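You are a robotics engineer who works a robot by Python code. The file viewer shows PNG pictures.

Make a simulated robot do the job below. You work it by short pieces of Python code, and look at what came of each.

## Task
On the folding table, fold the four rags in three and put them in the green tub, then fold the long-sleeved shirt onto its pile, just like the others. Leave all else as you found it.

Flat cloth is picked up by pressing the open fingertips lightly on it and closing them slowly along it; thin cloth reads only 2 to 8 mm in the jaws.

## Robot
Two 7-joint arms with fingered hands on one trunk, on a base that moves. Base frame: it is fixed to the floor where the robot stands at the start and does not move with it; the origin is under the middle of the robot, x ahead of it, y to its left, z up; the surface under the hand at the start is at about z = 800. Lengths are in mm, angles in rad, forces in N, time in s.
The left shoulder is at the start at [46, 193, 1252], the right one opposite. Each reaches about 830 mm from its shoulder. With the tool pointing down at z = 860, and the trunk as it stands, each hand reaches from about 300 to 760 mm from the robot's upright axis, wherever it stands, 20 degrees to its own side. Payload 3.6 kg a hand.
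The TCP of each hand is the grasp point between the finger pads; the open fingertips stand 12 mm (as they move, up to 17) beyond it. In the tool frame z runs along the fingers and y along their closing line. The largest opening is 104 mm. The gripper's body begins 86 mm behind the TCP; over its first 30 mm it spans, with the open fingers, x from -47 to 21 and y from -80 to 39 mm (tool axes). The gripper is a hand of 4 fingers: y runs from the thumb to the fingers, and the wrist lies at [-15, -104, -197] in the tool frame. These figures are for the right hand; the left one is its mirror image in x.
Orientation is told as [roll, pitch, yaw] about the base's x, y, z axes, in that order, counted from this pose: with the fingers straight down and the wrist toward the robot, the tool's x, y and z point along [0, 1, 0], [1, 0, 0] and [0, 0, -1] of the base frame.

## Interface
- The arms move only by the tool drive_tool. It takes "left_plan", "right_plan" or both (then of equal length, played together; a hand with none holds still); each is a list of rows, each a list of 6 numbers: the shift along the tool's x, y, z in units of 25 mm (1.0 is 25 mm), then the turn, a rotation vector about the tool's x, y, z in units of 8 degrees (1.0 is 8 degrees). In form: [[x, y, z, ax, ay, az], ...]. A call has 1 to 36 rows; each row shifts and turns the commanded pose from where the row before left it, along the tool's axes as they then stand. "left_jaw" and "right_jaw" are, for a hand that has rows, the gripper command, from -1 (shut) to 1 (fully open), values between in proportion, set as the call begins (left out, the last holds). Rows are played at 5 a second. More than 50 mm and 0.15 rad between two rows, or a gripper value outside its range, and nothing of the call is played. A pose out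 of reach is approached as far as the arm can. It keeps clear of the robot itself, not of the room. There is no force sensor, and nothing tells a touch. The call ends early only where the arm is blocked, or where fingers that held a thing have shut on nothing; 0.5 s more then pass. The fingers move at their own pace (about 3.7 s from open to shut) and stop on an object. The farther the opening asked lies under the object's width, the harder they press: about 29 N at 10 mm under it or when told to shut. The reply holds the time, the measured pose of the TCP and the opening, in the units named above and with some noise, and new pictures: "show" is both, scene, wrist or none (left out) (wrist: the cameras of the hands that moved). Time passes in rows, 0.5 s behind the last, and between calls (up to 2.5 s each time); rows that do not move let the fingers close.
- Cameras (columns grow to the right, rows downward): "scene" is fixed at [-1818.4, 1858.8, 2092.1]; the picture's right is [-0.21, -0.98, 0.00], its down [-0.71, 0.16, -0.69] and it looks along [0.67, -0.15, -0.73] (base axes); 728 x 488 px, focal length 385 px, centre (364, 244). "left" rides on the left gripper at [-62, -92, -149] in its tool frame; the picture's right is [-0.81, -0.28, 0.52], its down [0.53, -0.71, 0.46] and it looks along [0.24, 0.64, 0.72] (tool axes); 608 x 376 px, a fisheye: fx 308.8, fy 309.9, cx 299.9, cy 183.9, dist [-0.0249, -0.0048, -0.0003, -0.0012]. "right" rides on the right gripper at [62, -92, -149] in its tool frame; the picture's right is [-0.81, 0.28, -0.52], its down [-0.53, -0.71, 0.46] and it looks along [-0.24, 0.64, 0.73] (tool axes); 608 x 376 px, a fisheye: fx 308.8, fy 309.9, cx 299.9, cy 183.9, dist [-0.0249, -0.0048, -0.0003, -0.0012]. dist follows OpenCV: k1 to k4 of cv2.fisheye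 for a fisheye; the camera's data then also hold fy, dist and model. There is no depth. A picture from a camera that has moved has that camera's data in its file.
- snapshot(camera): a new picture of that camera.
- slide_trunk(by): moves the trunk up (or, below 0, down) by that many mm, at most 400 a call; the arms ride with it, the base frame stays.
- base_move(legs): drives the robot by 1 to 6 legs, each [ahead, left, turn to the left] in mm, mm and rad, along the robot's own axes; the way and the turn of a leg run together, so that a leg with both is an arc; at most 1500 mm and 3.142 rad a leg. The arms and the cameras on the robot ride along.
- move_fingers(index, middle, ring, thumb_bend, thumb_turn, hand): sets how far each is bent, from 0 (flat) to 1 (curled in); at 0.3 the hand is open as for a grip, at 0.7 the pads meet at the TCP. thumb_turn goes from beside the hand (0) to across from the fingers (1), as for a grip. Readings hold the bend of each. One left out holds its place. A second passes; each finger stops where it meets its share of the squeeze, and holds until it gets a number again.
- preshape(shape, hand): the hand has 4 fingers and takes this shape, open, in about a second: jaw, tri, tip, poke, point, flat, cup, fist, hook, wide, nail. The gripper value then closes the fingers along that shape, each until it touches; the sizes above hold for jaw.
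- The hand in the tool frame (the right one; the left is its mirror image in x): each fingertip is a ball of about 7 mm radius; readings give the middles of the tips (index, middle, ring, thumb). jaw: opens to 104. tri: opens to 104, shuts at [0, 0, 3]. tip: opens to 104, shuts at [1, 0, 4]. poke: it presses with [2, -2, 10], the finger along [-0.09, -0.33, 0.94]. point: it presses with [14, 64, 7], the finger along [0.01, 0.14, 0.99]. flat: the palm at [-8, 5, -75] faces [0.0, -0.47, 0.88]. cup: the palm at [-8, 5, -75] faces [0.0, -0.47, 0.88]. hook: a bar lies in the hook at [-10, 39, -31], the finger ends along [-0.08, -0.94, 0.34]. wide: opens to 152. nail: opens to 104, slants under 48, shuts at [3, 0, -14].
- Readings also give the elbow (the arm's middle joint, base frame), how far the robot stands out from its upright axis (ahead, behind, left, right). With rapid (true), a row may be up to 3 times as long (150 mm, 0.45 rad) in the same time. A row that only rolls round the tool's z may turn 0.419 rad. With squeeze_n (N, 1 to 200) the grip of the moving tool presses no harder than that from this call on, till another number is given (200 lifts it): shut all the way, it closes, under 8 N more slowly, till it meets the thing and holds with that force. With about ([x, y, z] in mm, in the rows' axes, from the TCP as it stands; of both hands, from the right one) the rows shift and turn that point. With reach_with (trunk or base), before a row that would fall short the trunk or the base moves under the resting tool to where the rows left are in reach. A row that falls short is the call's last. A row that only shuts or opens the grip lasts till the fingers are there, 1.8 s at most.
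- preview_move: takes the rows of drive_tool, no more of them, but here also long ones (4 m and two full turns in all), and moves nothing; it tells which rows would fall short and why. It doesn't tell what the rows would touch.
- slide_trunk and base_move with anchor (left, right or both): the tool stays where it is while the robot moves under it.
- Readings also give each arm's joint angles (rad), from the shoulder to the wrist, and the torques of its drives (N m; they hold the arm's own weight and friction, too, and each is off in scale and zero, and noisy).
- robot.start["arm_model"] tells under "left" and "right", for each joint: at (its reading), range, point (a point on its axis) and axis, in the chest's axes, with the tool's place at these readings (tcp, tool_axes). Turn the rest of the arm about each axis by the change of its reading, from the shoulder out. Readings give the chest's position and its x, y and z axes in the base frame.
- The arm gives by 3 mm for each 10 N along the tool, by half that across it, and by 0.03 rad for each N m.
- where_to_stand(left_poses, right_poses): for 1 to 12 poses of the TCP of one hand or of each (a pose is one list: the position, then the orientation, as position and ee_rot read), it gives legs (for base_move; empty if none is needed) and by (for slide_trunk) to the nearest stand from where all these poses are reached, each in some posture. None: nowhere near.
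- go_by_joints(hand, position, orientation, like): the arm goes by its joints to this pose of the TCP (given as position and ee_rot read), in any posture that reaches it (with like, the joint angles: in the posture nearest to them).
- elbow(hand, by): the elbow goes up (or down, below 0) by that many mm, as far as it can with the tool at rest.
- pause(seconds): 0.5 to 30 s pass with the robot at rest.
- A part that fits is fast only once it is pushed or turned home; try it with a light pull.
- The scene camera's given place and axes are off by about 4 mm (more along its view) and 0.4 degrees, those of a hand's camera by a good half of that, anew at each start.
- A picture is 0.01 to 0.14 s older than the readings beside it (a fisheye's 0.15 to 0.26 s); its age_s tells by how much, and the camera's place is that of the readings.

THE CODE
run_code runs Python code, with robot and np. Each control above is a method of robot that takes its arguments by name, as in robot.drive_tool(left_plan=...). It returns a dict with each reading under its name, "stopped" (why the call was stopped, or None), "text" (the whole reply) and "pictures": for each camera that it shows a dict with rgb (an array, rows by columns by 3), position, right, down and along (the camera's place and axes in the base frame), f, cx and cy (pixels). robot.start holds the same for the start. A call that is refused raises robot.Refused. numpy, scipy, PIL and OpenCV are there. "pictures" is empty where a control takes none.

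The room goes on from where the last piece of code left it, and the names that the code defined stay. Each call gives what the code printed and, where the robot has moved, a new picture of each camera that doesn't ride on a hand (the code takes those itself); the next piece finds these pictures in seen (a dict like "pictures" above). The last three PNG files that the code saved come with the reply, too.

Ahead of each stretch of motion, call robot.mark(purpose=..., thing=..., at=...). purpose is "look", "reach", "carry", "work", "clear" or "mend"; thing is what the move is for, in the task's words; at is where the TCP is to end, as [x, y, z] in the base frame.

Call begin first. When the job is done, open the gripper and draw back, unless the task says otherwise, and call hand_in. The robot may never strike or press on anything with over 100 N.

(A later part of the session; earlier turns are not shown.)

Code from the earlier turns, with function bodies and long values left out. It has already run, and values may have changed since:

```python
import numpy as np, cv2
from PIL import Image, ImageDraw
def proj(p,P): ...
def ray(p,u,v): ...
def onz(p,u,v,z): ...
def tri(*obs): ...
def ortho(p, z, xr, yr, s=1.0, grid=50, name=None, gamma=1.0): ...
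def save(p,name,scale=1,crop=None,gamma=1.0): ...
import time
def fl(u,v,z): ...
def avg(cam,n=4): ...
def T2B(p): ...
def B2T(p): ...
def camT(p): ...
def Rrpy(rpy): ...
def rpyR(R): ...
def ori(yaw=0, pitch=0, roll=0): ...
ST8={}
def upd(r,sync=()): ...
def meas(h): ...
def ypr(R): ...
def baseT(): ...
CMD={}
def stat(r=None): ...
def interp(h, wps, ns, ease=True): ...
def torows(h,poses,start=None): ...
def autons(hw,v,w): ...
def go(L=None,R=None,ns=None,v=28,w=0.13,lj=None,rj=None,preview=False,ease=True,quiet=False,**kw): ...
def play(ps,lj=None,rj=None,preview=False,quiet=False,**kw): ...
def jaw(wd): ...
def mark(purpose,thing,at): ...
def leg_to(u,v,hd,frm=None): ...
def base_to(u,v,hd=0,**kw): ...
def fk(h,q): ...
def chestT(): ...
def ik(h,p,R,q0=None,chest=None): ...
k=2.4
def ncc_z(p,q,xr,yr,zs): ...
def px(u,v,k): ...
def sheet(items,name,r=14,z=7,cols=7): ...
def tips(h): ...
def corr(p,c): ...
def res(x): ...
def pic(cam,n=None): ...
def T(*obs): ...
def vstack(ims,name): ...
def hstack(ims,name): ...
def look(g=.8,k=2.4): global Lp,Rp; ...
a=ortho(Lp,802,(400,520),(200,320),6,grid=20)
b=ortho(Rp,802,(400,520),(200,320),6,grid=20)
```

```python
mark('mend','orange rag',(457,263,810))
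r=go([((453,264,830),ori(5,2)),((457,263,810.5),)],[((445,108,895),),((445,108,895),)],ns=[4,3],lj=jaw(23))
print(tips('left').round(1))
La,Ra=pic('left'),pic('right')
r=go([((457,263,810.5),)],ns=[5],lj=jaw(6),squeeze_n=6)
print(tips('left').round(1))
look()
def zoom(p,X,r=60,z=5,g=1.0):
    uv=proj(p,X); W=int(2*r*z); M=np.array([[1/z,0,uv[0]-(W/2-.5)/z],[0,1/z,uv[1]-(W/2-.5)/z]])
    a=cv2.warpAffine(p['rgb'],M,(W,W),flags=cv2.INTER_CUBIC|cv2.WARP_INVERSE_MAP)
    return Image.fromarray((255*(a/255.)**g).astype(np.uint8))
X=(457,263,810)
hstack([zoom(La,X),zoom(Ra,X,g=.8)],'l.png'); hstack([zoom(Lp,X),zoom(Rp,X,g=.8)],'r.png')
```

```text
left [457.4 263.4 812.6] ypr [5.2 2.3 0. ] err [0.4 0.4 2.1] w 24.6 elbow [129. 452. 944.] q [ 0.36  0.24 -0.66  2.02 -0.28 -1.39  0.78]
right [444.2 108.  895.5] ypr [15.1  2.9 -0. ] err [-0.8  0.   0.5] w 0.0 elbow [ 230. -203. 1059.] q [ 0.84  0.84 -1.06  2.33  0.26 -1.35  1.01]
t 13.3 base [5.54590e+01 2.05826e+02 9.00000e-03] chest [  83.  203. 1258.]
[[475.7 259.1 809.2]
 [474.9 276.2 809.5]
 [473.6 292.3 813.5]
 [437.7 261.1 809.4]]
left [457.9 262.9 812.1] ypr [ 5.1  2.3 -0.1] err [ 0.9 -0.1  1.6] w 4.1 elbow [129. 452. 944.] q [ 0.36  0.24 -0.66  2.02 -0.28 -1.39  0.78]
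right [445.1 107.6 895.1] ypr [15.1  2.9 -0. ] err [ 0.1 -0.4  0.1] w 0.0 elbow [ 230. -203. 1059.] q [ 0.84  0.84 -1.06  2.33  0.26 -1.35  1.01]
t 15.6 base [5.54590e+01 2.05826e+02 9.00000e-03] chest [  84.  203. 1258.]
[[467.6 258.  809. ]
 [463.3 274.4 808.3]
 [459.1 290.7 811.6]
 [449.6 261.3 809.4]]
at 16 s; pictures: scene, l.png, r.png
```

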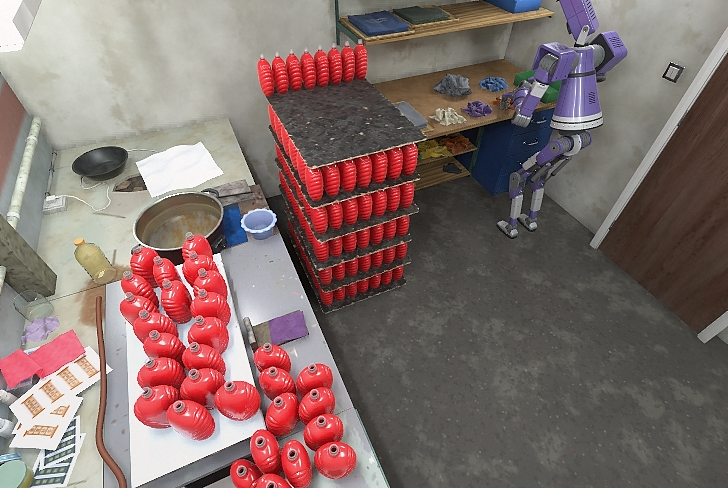

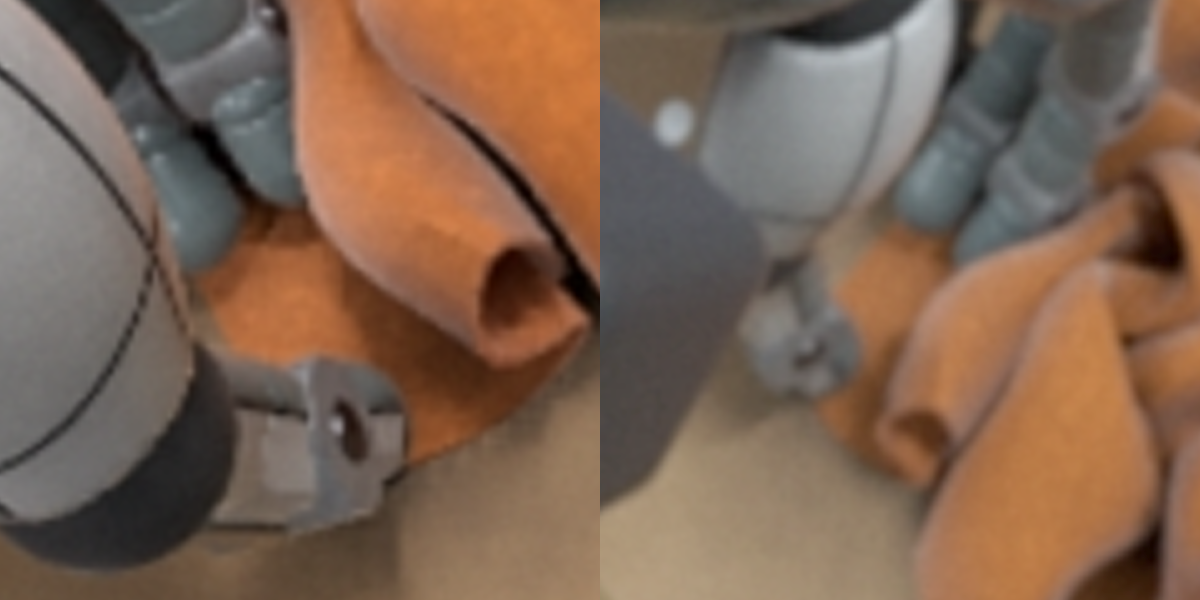

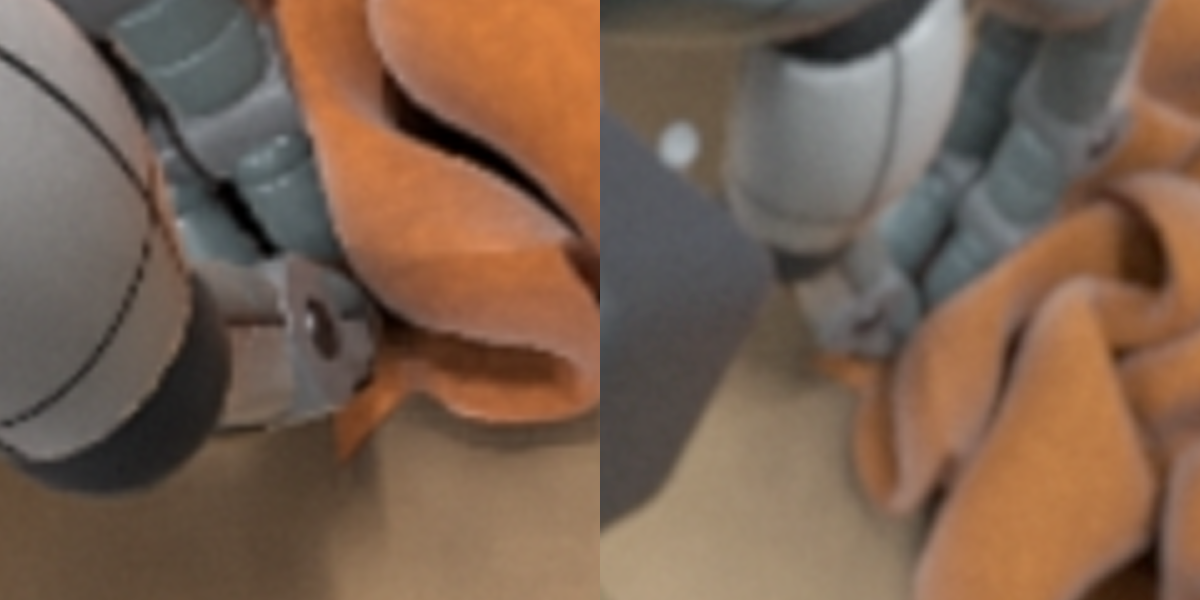

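```python
r=go([((457,263,810.5),)],ns=[3],lj=-1,squeeze_n=12)
print(ST8['left_fingertips'])
mark('work','orange rag',(450,290,895))
r=go([((450,285,895),ori(-15,3))],ns=[5])
print(ST8['left_fingertips'])
look()
```

```text
left [457.7 263.5 811.9] ypr [ 5.1  2.3 -0.1] err [0.7 0.5 1.4] w 1.4 elbow [129. 452. 944.] q [ 0.36  0.24 -0.66  2.02 -0.28 -1.39  0.78]
right [445.  107.7 895.2] ypr [15.1  2.9 -0. ] err [-0.  -0.3  0.2] w 0.0 elbow [ 230. -203. 1059.] q [ 0.84  0.84 -1.06  2.33  0.26 -1.35  1.01]
t 16.8 base [5.54590e+01 2.05826e+02 9.00000e-03] chest [  84.  203. 1258.]
[[-6.2, 7.7, 3.0], [10.8, 4.3, 1.7], [28.3, 2.3, 1.0], [0.1, -1.3, -0.2]]
left [450.3 284.8 894.6] ypr [-15.    3.1   0.1] err [ 0.3 -0.2 -0.4] w 1.1 elbow [155. 513. 966.] q [ 0.44  0.43 -0.57  2.29  0.13 -1.48  0.48]
right [445.1 107.6 895.1] ypr [15.1  2.8  0. ] err [ 0.1 -0.4  0.1] w 0.0 elbow [ 230. -203. 1059.] q [ 0.84  0.84 -1.06  2.33  0.26 -1.35  1.01]
t 18.3 base [5.54590e+01 2.05826e+02 9.00000e-03] chest [  84.  203. 1258.]
[[-6.0, 6.6, 3.8], [10.7, 4.3, 3.0], [28.0, 3.7, 0.7], [-0.1, -4.0, 0.6]]
at 18 s; pictures: scene, l.png, r.png
```

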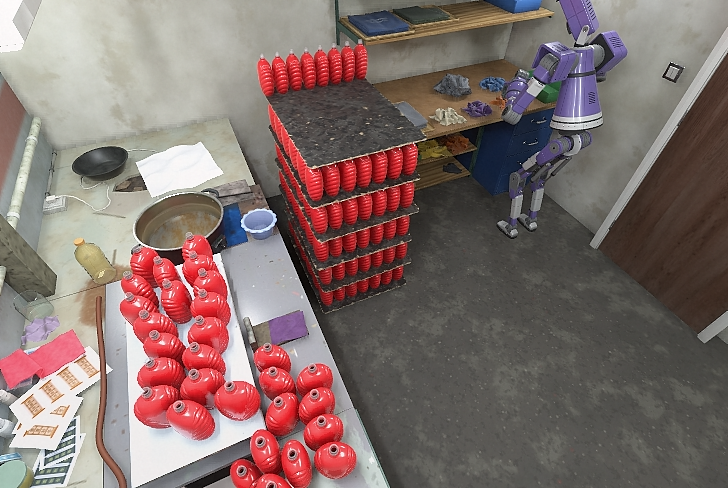

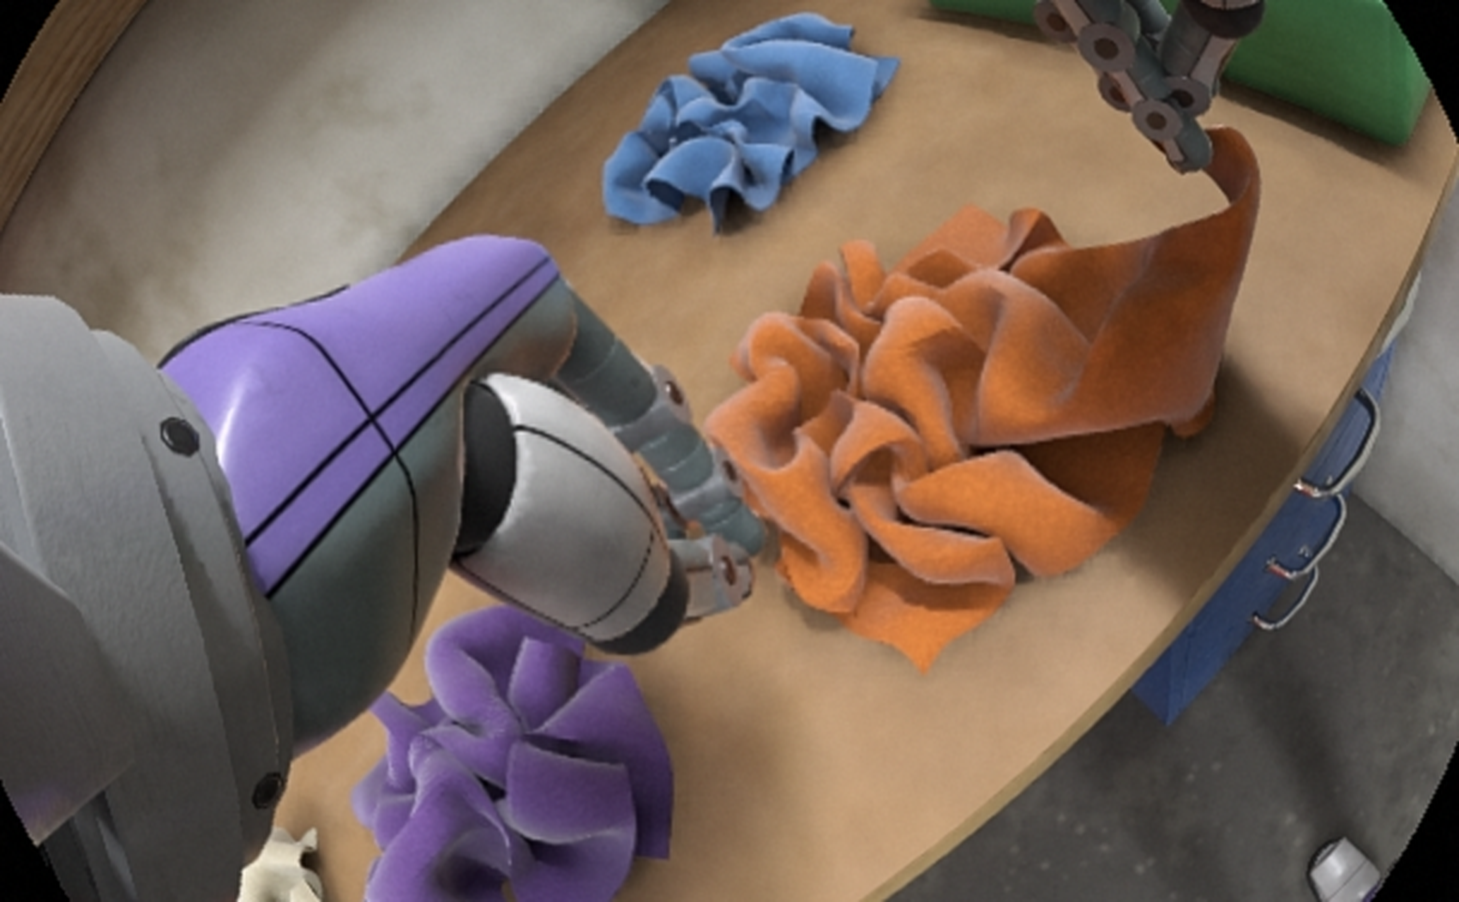

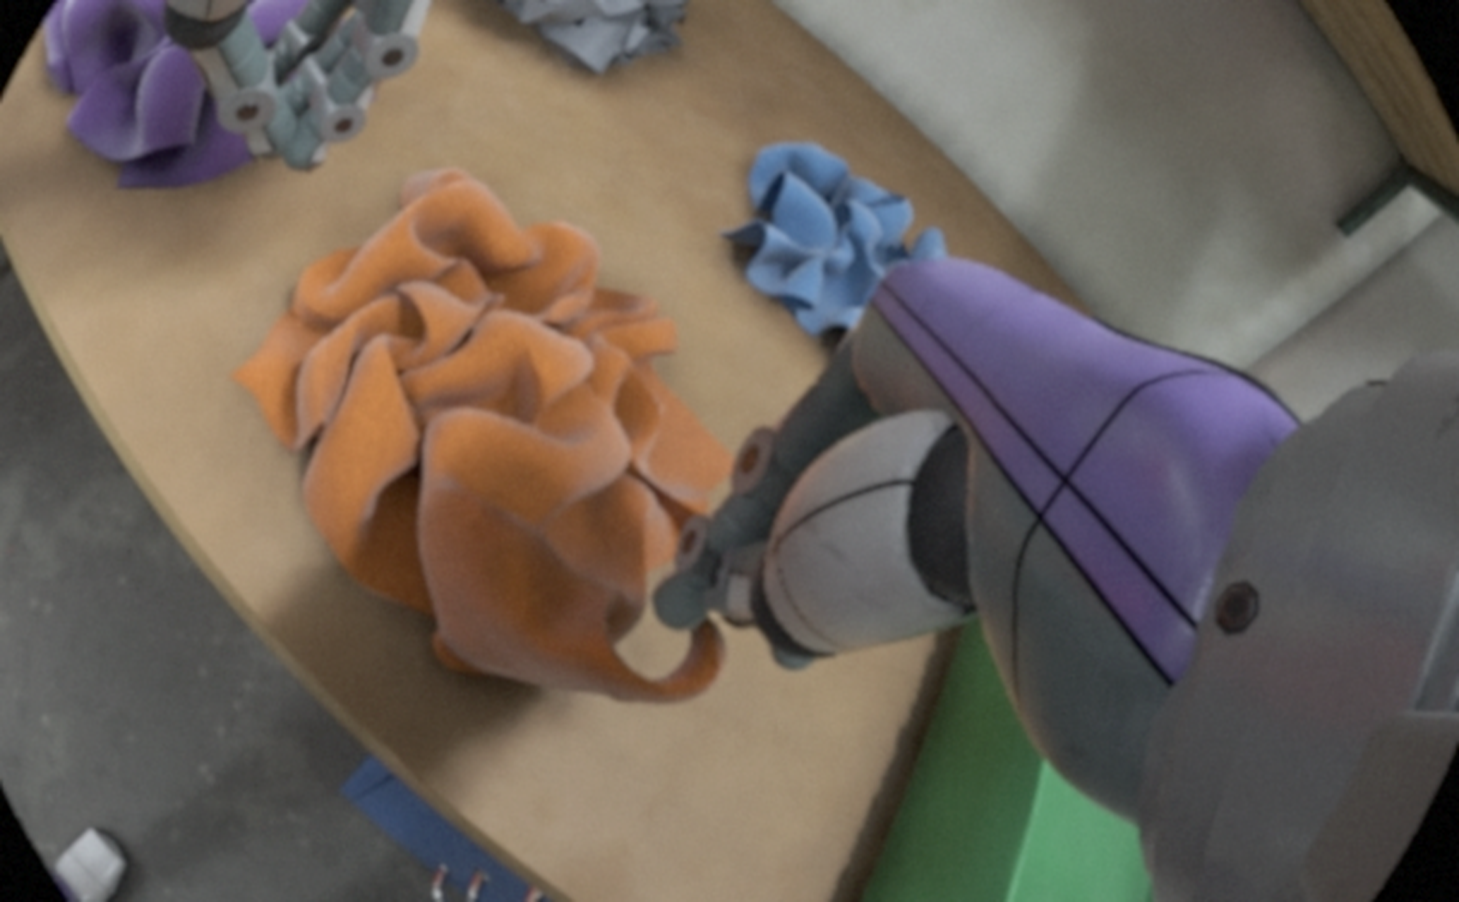

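```python
print(T((Lp,925,675,k),(Rp,232,376,k)))
a=ortho(Lp,802,(400,540),(200,320),6,grid=20); b=ortho(Rp,802,(400,540),(200,320),6,grid=20)
hstack([a,b],'a.png')
hstack([zoom(Lp,CMD['right'][0],r=45,z=7,g=.7),zoom(Rp,CMD['right'][0],r=45,z=7,g=.6)],'b.png')
```

```text
(array([431.2, 271.2, 801.8]), [0.6, 0.6])
at 18 s; pictures: a.png, b.png
```

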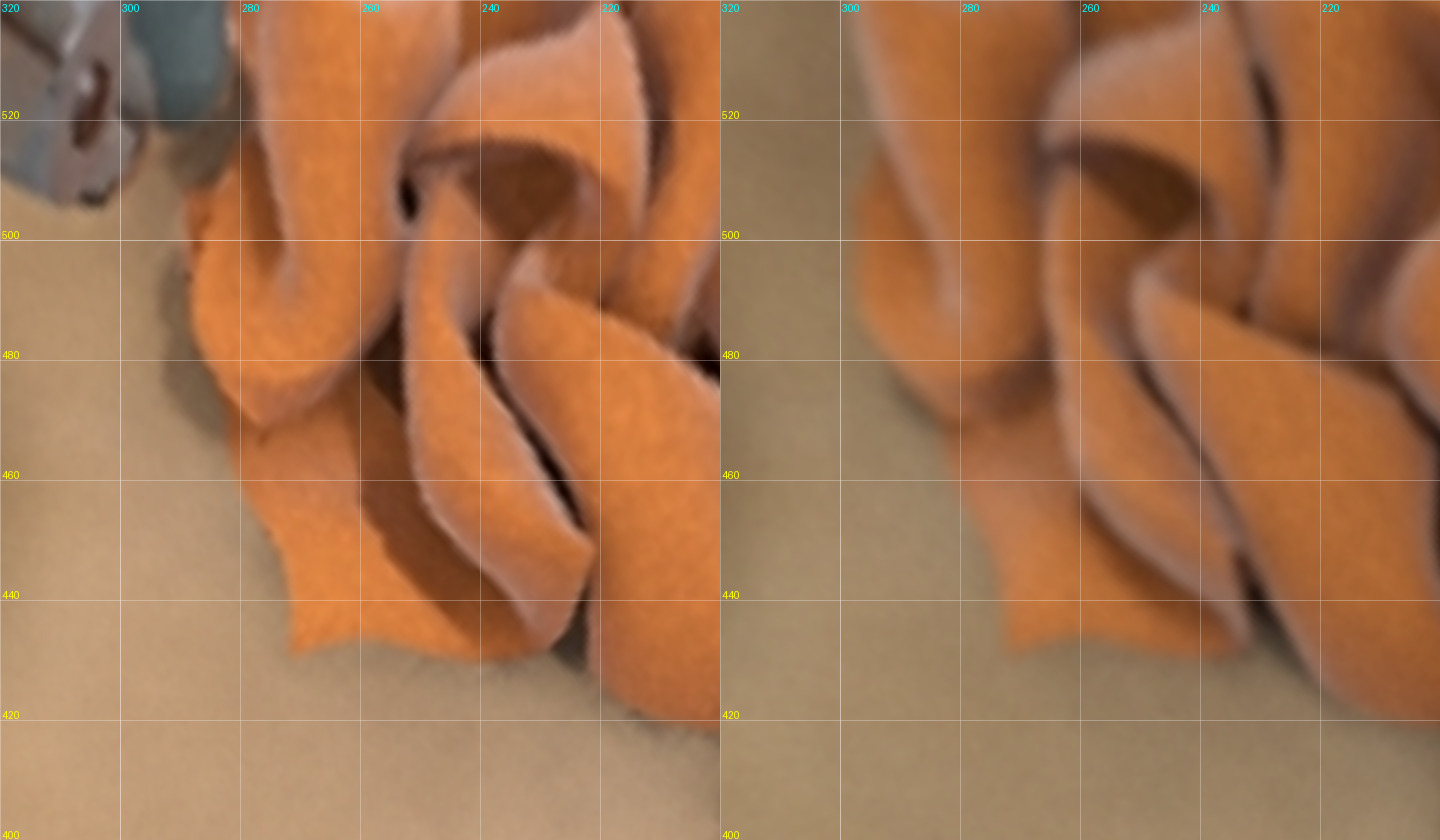

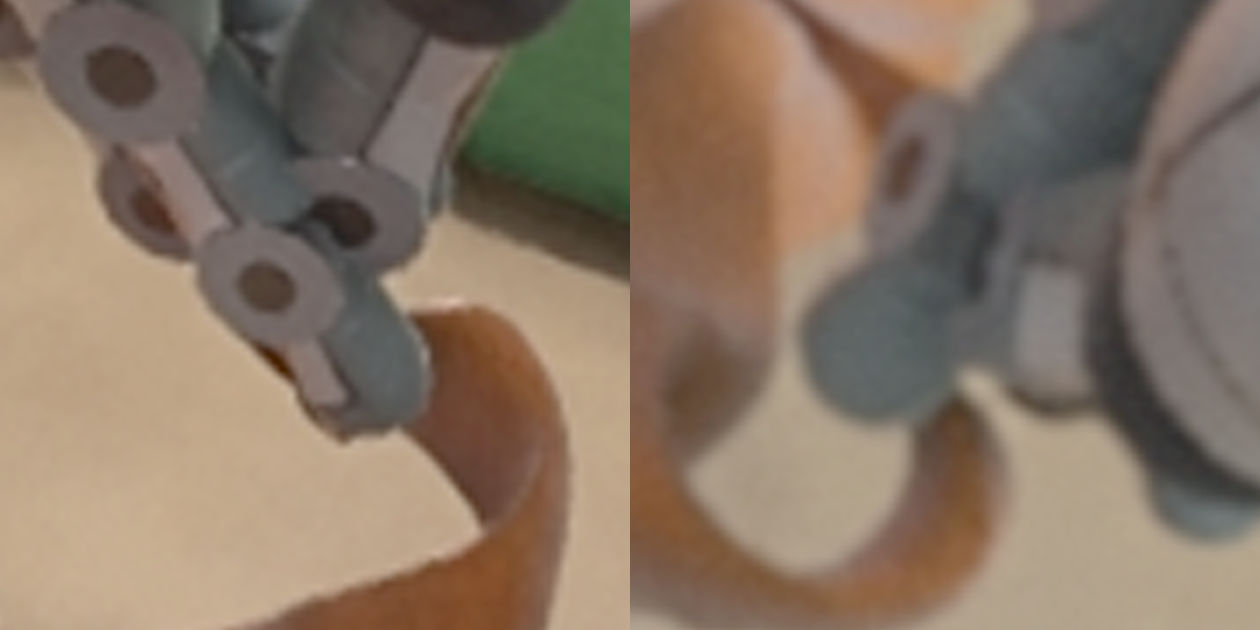

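```python
def sim(h,wps,ns=None,chest=None,q0=None,start=None):
    ns=ns or autons({h:wps},28,.13)
    if start is not None: old=CMD[h]; CMD[h]=start
    ps=interp(h,wps,ns)
    if start is not None: CMD[h]=old
    q=q0; el=[]; es=[]
    for p,R in ps:
        q,e,pts=ik(h,p,R,q,chest); el.append(pts[3]); es.append(e)
    el=np.array(el); print(h,'maxerr',round(max(es),1),'q',q.round(2),'elbow',el[-1].round(),'v range',el[:,1].min().round(),el[:,1].max().round(),'zmin',el[:,2].min().round(),'wrist',pts[6].round())
    return q
for w in ([((520,130,1070),ori(10,25))],[((520,130,1070),ori(10,40))],[((520,60,1120),ori(0,40))],[((520,60,1120),ori(15,50))],[((520,60,1120),ori(-10,30))]):
    sim('right',w)
```

```text
right maxerr 0.0 q [ 1.11  0.71 -0.92  2.45  0.2  -1.57  1.03] elbow [ 295. -173. 1082.] v range -204.0 -173.0 zmin 1057.0 wrist [ 395.   93. 1179.]
right maxerr 0.0 q [ 0.92  0.76 -0.98  2.5  -0.23 -1.37  1.1 ] elbow [ 254. -186. 1058.] v range -206.0 -186.0 zmin 1056.0 wrist [ 372.   89. 1142.]
right maxerr 30.0 q [ 2.4   0.82 -2.31  2.51  0.15 -1.5   2.04] elbow [ 317. -202. 1340.] v range -236.0 -202.0 zmin 1056.0 wrist [ 391.   52. 1191.]
right maxerr 22.2 q [ 2.4   1.1  -2.57  2.51 -0.53 -1.14  2.1 ] elbow [ 255. -260. 1303.] v range -269.0 -210.0 zmin 1059.0 wrist [ 379.   -3. 1157.]
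right maxerr 5.7 q [ 1.98  0.87 -1.69  2.51  0.41 -1.78  1.74] elbow [ 329. -208. 1263.] v range -216.0 -199.0 zmin 1054.0 wrist [ 385.   71. 1218.]
at 18 s; pictures: none, as the robot has not moved
```

```python
mark('work','orange rag',(545,130,1060))
t0=time.time()
r=go([((470,370,905),ori(-30,8))],[((545,130,1060),ori(10,22))],ns=[10],lj=jaw(40))
print(time.time()-t0)
look()
```

```text
left [470.5 370.5 904.9] ypr [-29.9   7.9   0.1] err [ 0.5  0.5 -0.1] w 38.3 elbow [ 133.  612. 1027.] q [ 0.37  0.79 -0.33  2.23  0.66 -1.08  0.18]
right [ 545.2  130.1 1060.5] ypr [10.  22.1  0. ] err [0.2 0.1 0.5] w 0.0 elbow [ 302. -166. 1085.] q [ 1.13  0.68 -0.9   2.34  0.27 -1.52  0.99]
t 20.8 base [5.54590e+01 2.05826e+02 9.00000e-03] chest [  84.  203. 1258.]
18.47351336479187
at 21 s; pictures: scene, l.png, r.png
```

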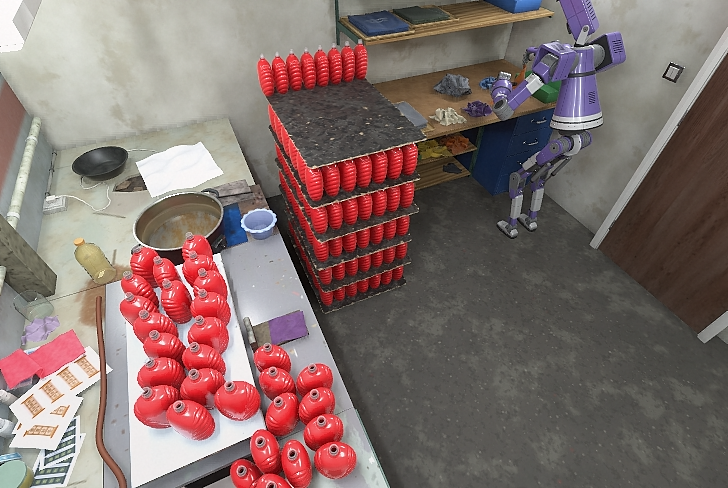

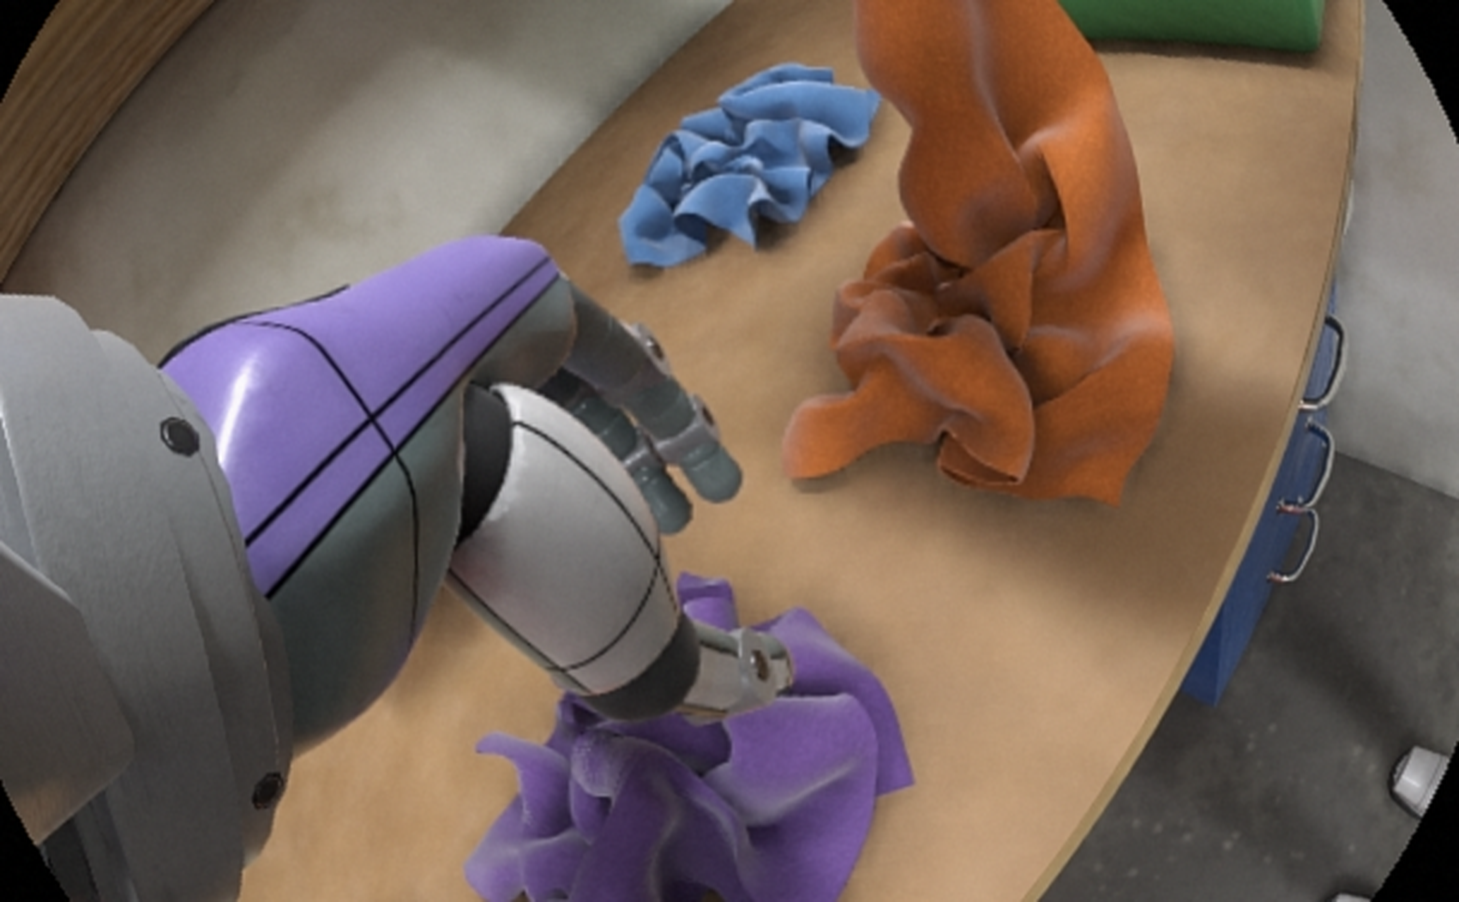

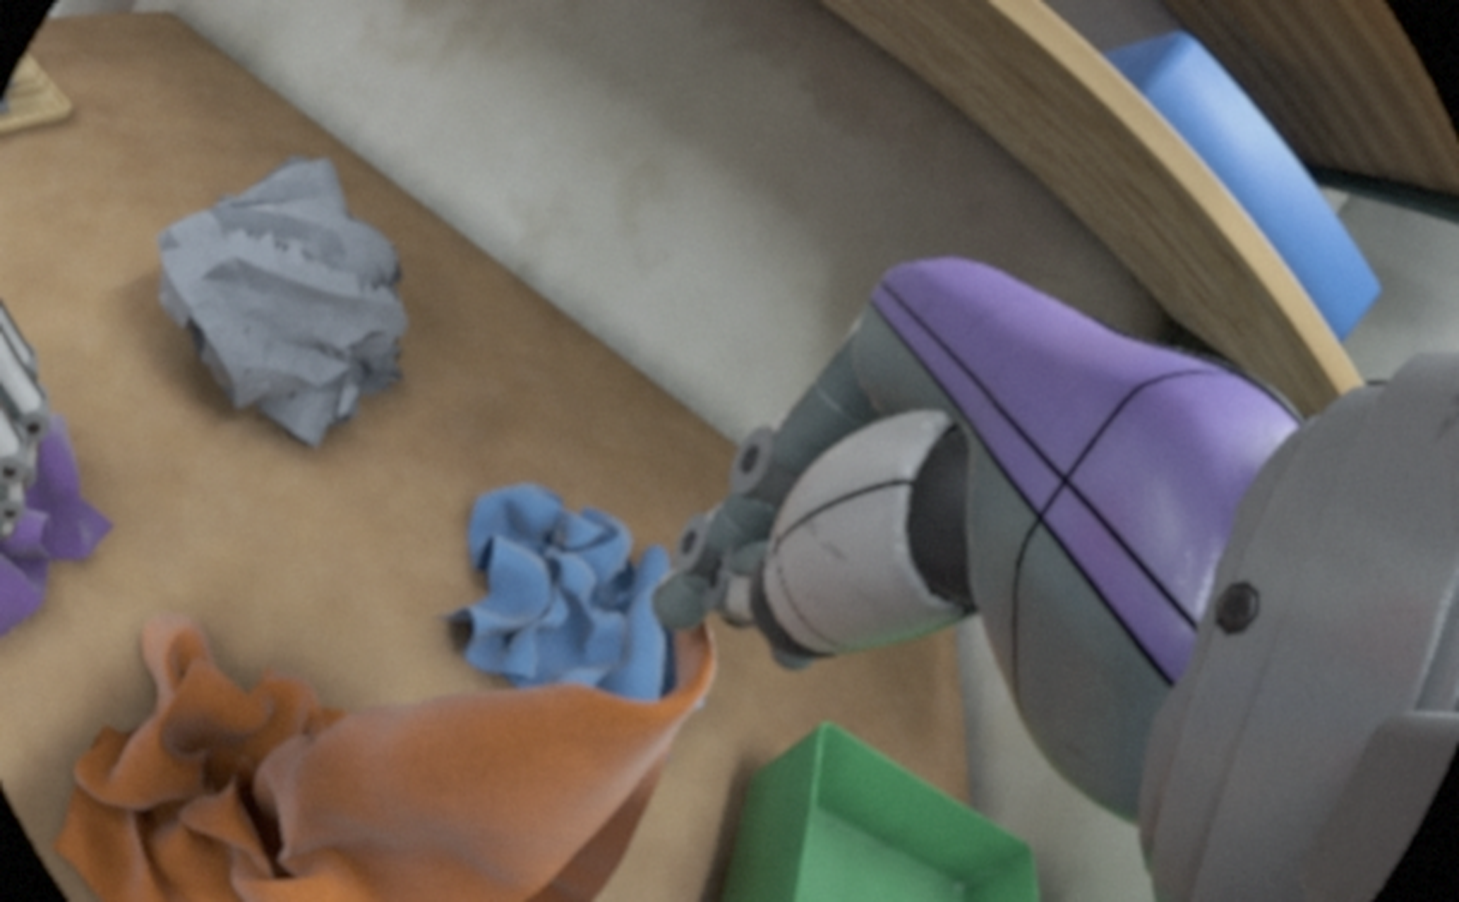

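```python
print('B',T((Lp,1118,505,k),(Rp,55,845,k)))
print('D',T((Lp,790,478,k),(Rp,150,618,k)))
print('roll',T((Lp,1022,485,k),(Rp,75,770,k)),T((Lp,938,460,k),(Rp,105,727,k)))
a=ortho(Lp,802,(400,620),(100,320),3.3,grid=20); b=ortho(Rp,802,(400,620),(100,320),3.3,grid=20)
hstack([a,b],'a.png'); save(Lp,'b.png',6,(310,60,520,230))
```

```text
B (array([431. , 271.8, 800.9]), [0.6, 0.6])
D (array([565.5, 318.2, 806. ]), [0.9, 0.9])
roll (array([465.7, 283.8, 812. ]), [2.3, 2.3]) (array([496.9, 288.1, 816.5]), [1.1, 1.1])
at 21 s; pictures: a.png, b.png
```

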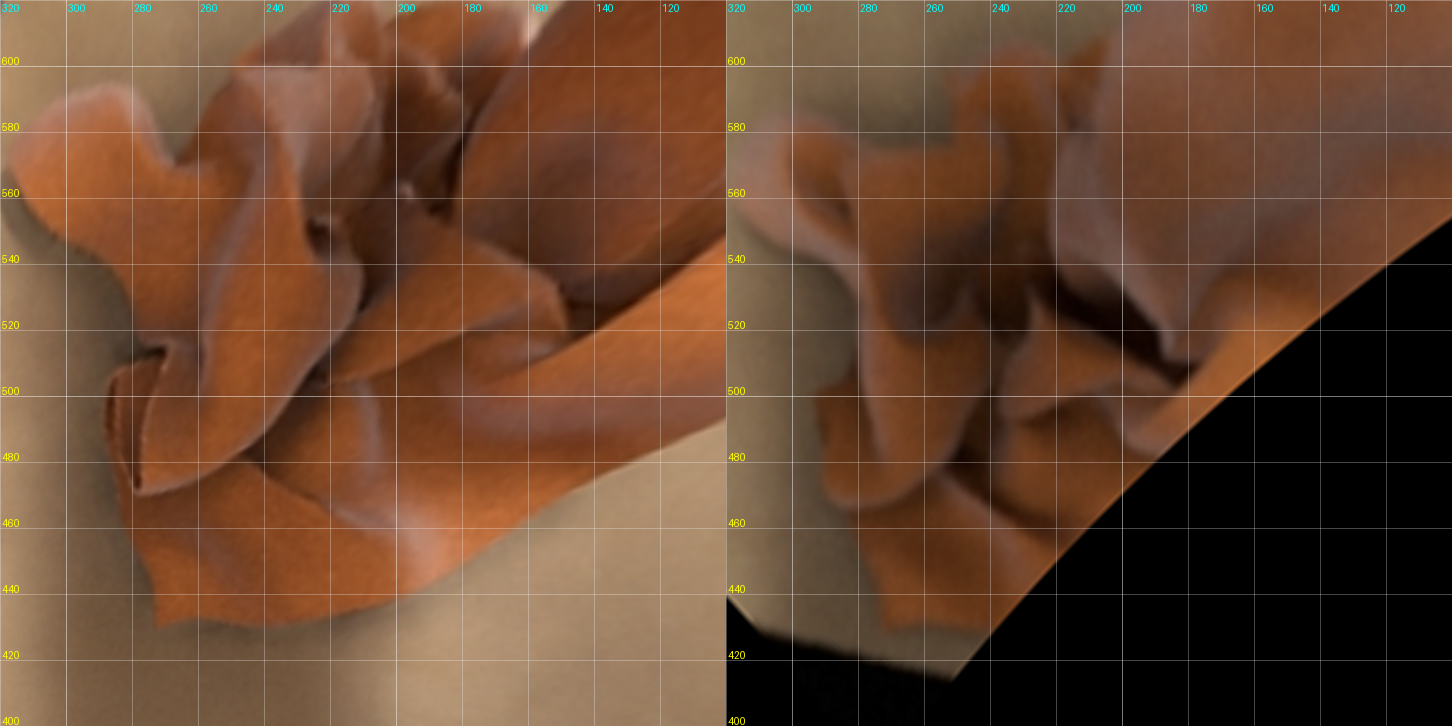

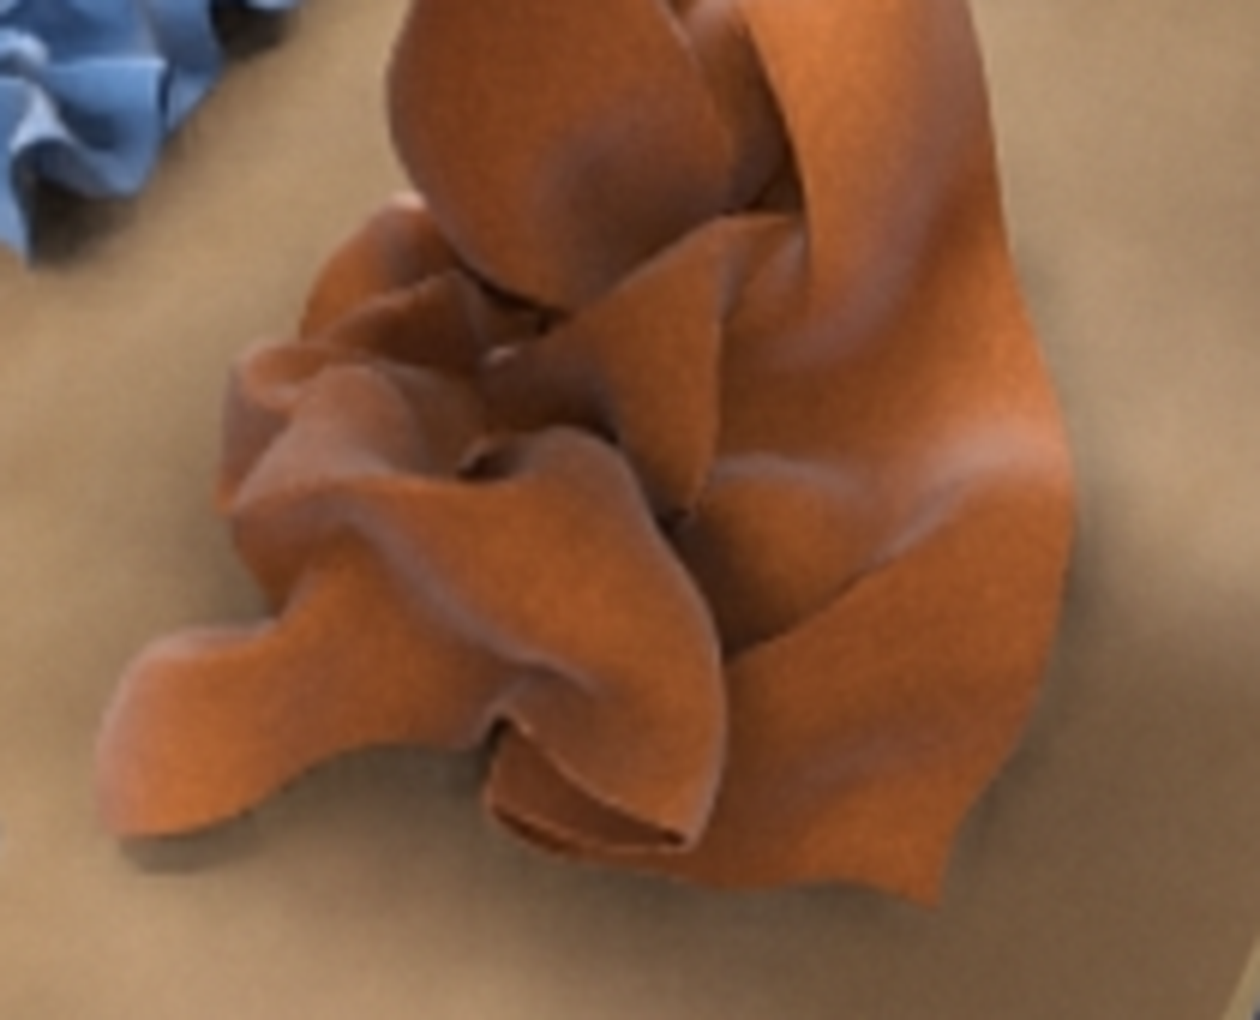

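```python
mark('mend','orange rag',(446,235,811))
r=go([((440,250,845),ori(-80,2)),((446,235,810.8),)],ns=[8,4],lj=jaw(46),squeeze_n=7)
print(tips('left').round(1))
La=pic('left')
r=go([((446,235,810.8),)],ns=[7],lj=jaw(18))
print(tips('left').round(1))
Lp=pic('left')
X=(446,235,810)
hstack([zoom(La,X,r=80,z=4.5),zoom(Lp,X,r=80,z=4.5)],'l.png')
```

```text
left [446.7 235.1 812.9] ypr [-79.9   1.6   0.2] err [0.7 0.1 2.1] w 45.6 elbow [ 228.  541. 1005.] q [ 0.75  0.55 -0.83  1.78  1.07 -1.1  -0.67]
right [ 544.6  130.  1060.6] ypr [10.  22.2  0. ] err [-0.4  0.   0.6] w 0.0 elbow [ 302. -167. 1085.] q [ 1.13  0.68 -0.9   2.34  0.27 -1.52  0.99]
t 23.6 base [5.54590e+01 2.05826e+02 9.00000e-03] chest [  83.  203. 1258.]
[[445.5 204.3 809.9]
 [463.3 207.2 809.8]
 [479.8 210.  813.7]
 [440.9 266.  808.4]]
left [446.7 235.  811.6] ypr [-79.9   1.8   0.2] err [0.7 0.  0.8] w 15.1 elbow [ 227.  541. 1005.] q [ 0.74  0.55 -0.82  1.78  1.07 -1.1  -0.68]
right [ 545.1  129.9 1060.4] ypr [10.  22.1  0. ] err [ 0.1 -0.1  0.4] w 0.0 elbow [ 302. -167. 1085.] q [ 1.13  0.68 -0.9   2.34  0.27 -1.52  0.99]
t 26.0 base [5.54590e+01 2.05826e+02 9.00000e-03] chest [  83.  203. 1258.]
[[442.7 223.2 808.9]
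 [459.9 224.3 808.4]
 [475.6 231.8 810.9]
 [445.3 247.3 809.1]]
at 26 s; pictures: scene, l.png
```

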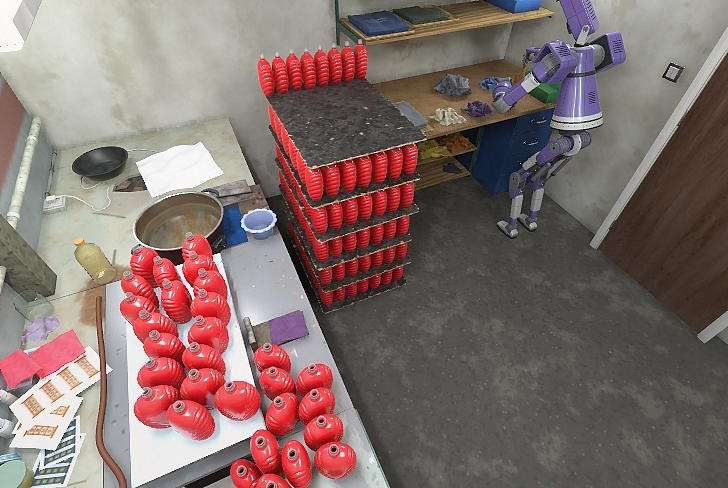

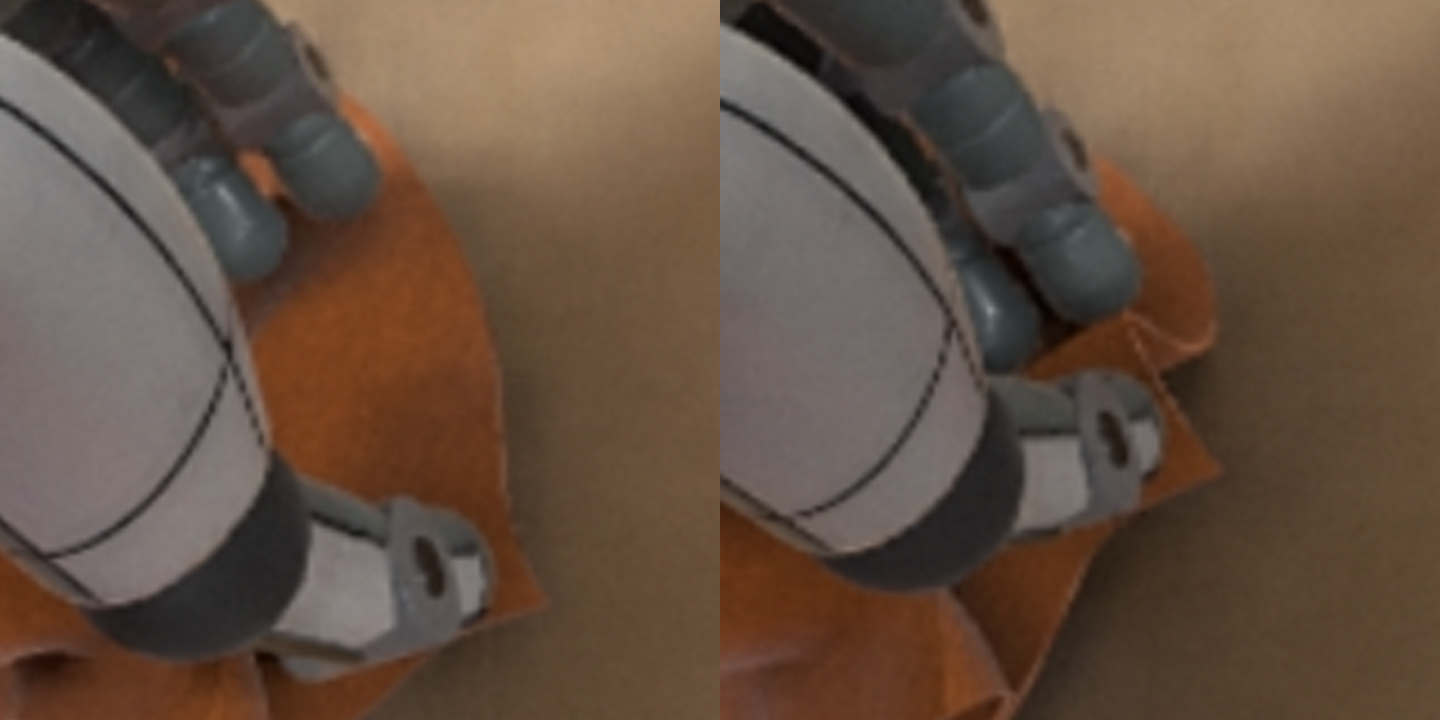

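```python
r=go([((446,235,811),)],ns=[5],lj=-1,squeeze_n=15)
print(ST8['left_fingertips'])
mark('work','orange rag',(520,330,990))
r=go([((455,245,860),),((520,330,990),ori(-55,12))],ns=[3,7])
print(ST8['left_fingertips'])
look()
```

```text
left [446.9 235.3 811.9] ypr [-79.9   1.8   0.2] err [0.9 0.3 0.9] w 4.9 elbow [ 227.  541. 1005.] q [ 0.74  0.55 -0.82  1.78  1.07 -1.1  -0.68]
right [ 545.   129.9 1060.4] ypr [10.  22.1  0. ] err [-0.  -0.1  0.4] w 0.0 elbow [ 302. -167. 1085.] q [ 1.13  0.68 -0.9   2.34  0.27 -1.52  0.99]
t 27.7 base [5.54590e+01 2.05826e+02 9.00000e-03] chest [  83.  203. 1258.]
[[-6.8, 7.5, 2.9], [12.7, 8.0, 3.6], [28.8, 4.4, 0.0], [-0.7, -6.4, 0.7]]
left [520.  330.3 990.3] ypr [-55.3  11.9   0.2] err [0.  0.3 0.3] w 1.6 elbow [ 227.  610. 1062.] q [ 0.82  0.8  -0.46  2.03  1.22 -1.15 -0.27]
right [ 545.2  129.8 1060.3] ypr [10.  22.1  0. ] err [ 0.2 -0.2  0.3] w 0.0 elbow [ 302. -167. 1085.] q [ 1.13  0.68 -0.9   2.34  0.27 -1.52  0.99]
t 30.3 base [5.54590e+01 2.05826e+02 9.00000e-03] chest [  84.  203. 1258.]
[[-5.9, 7.3, 4.2], [11.4, 5.4, 3.7], [27.8, 1.6, -0.5], [-1.3, -5.0, 1.9]]
at 30 s; pictures: scene, l.png, r.png
```

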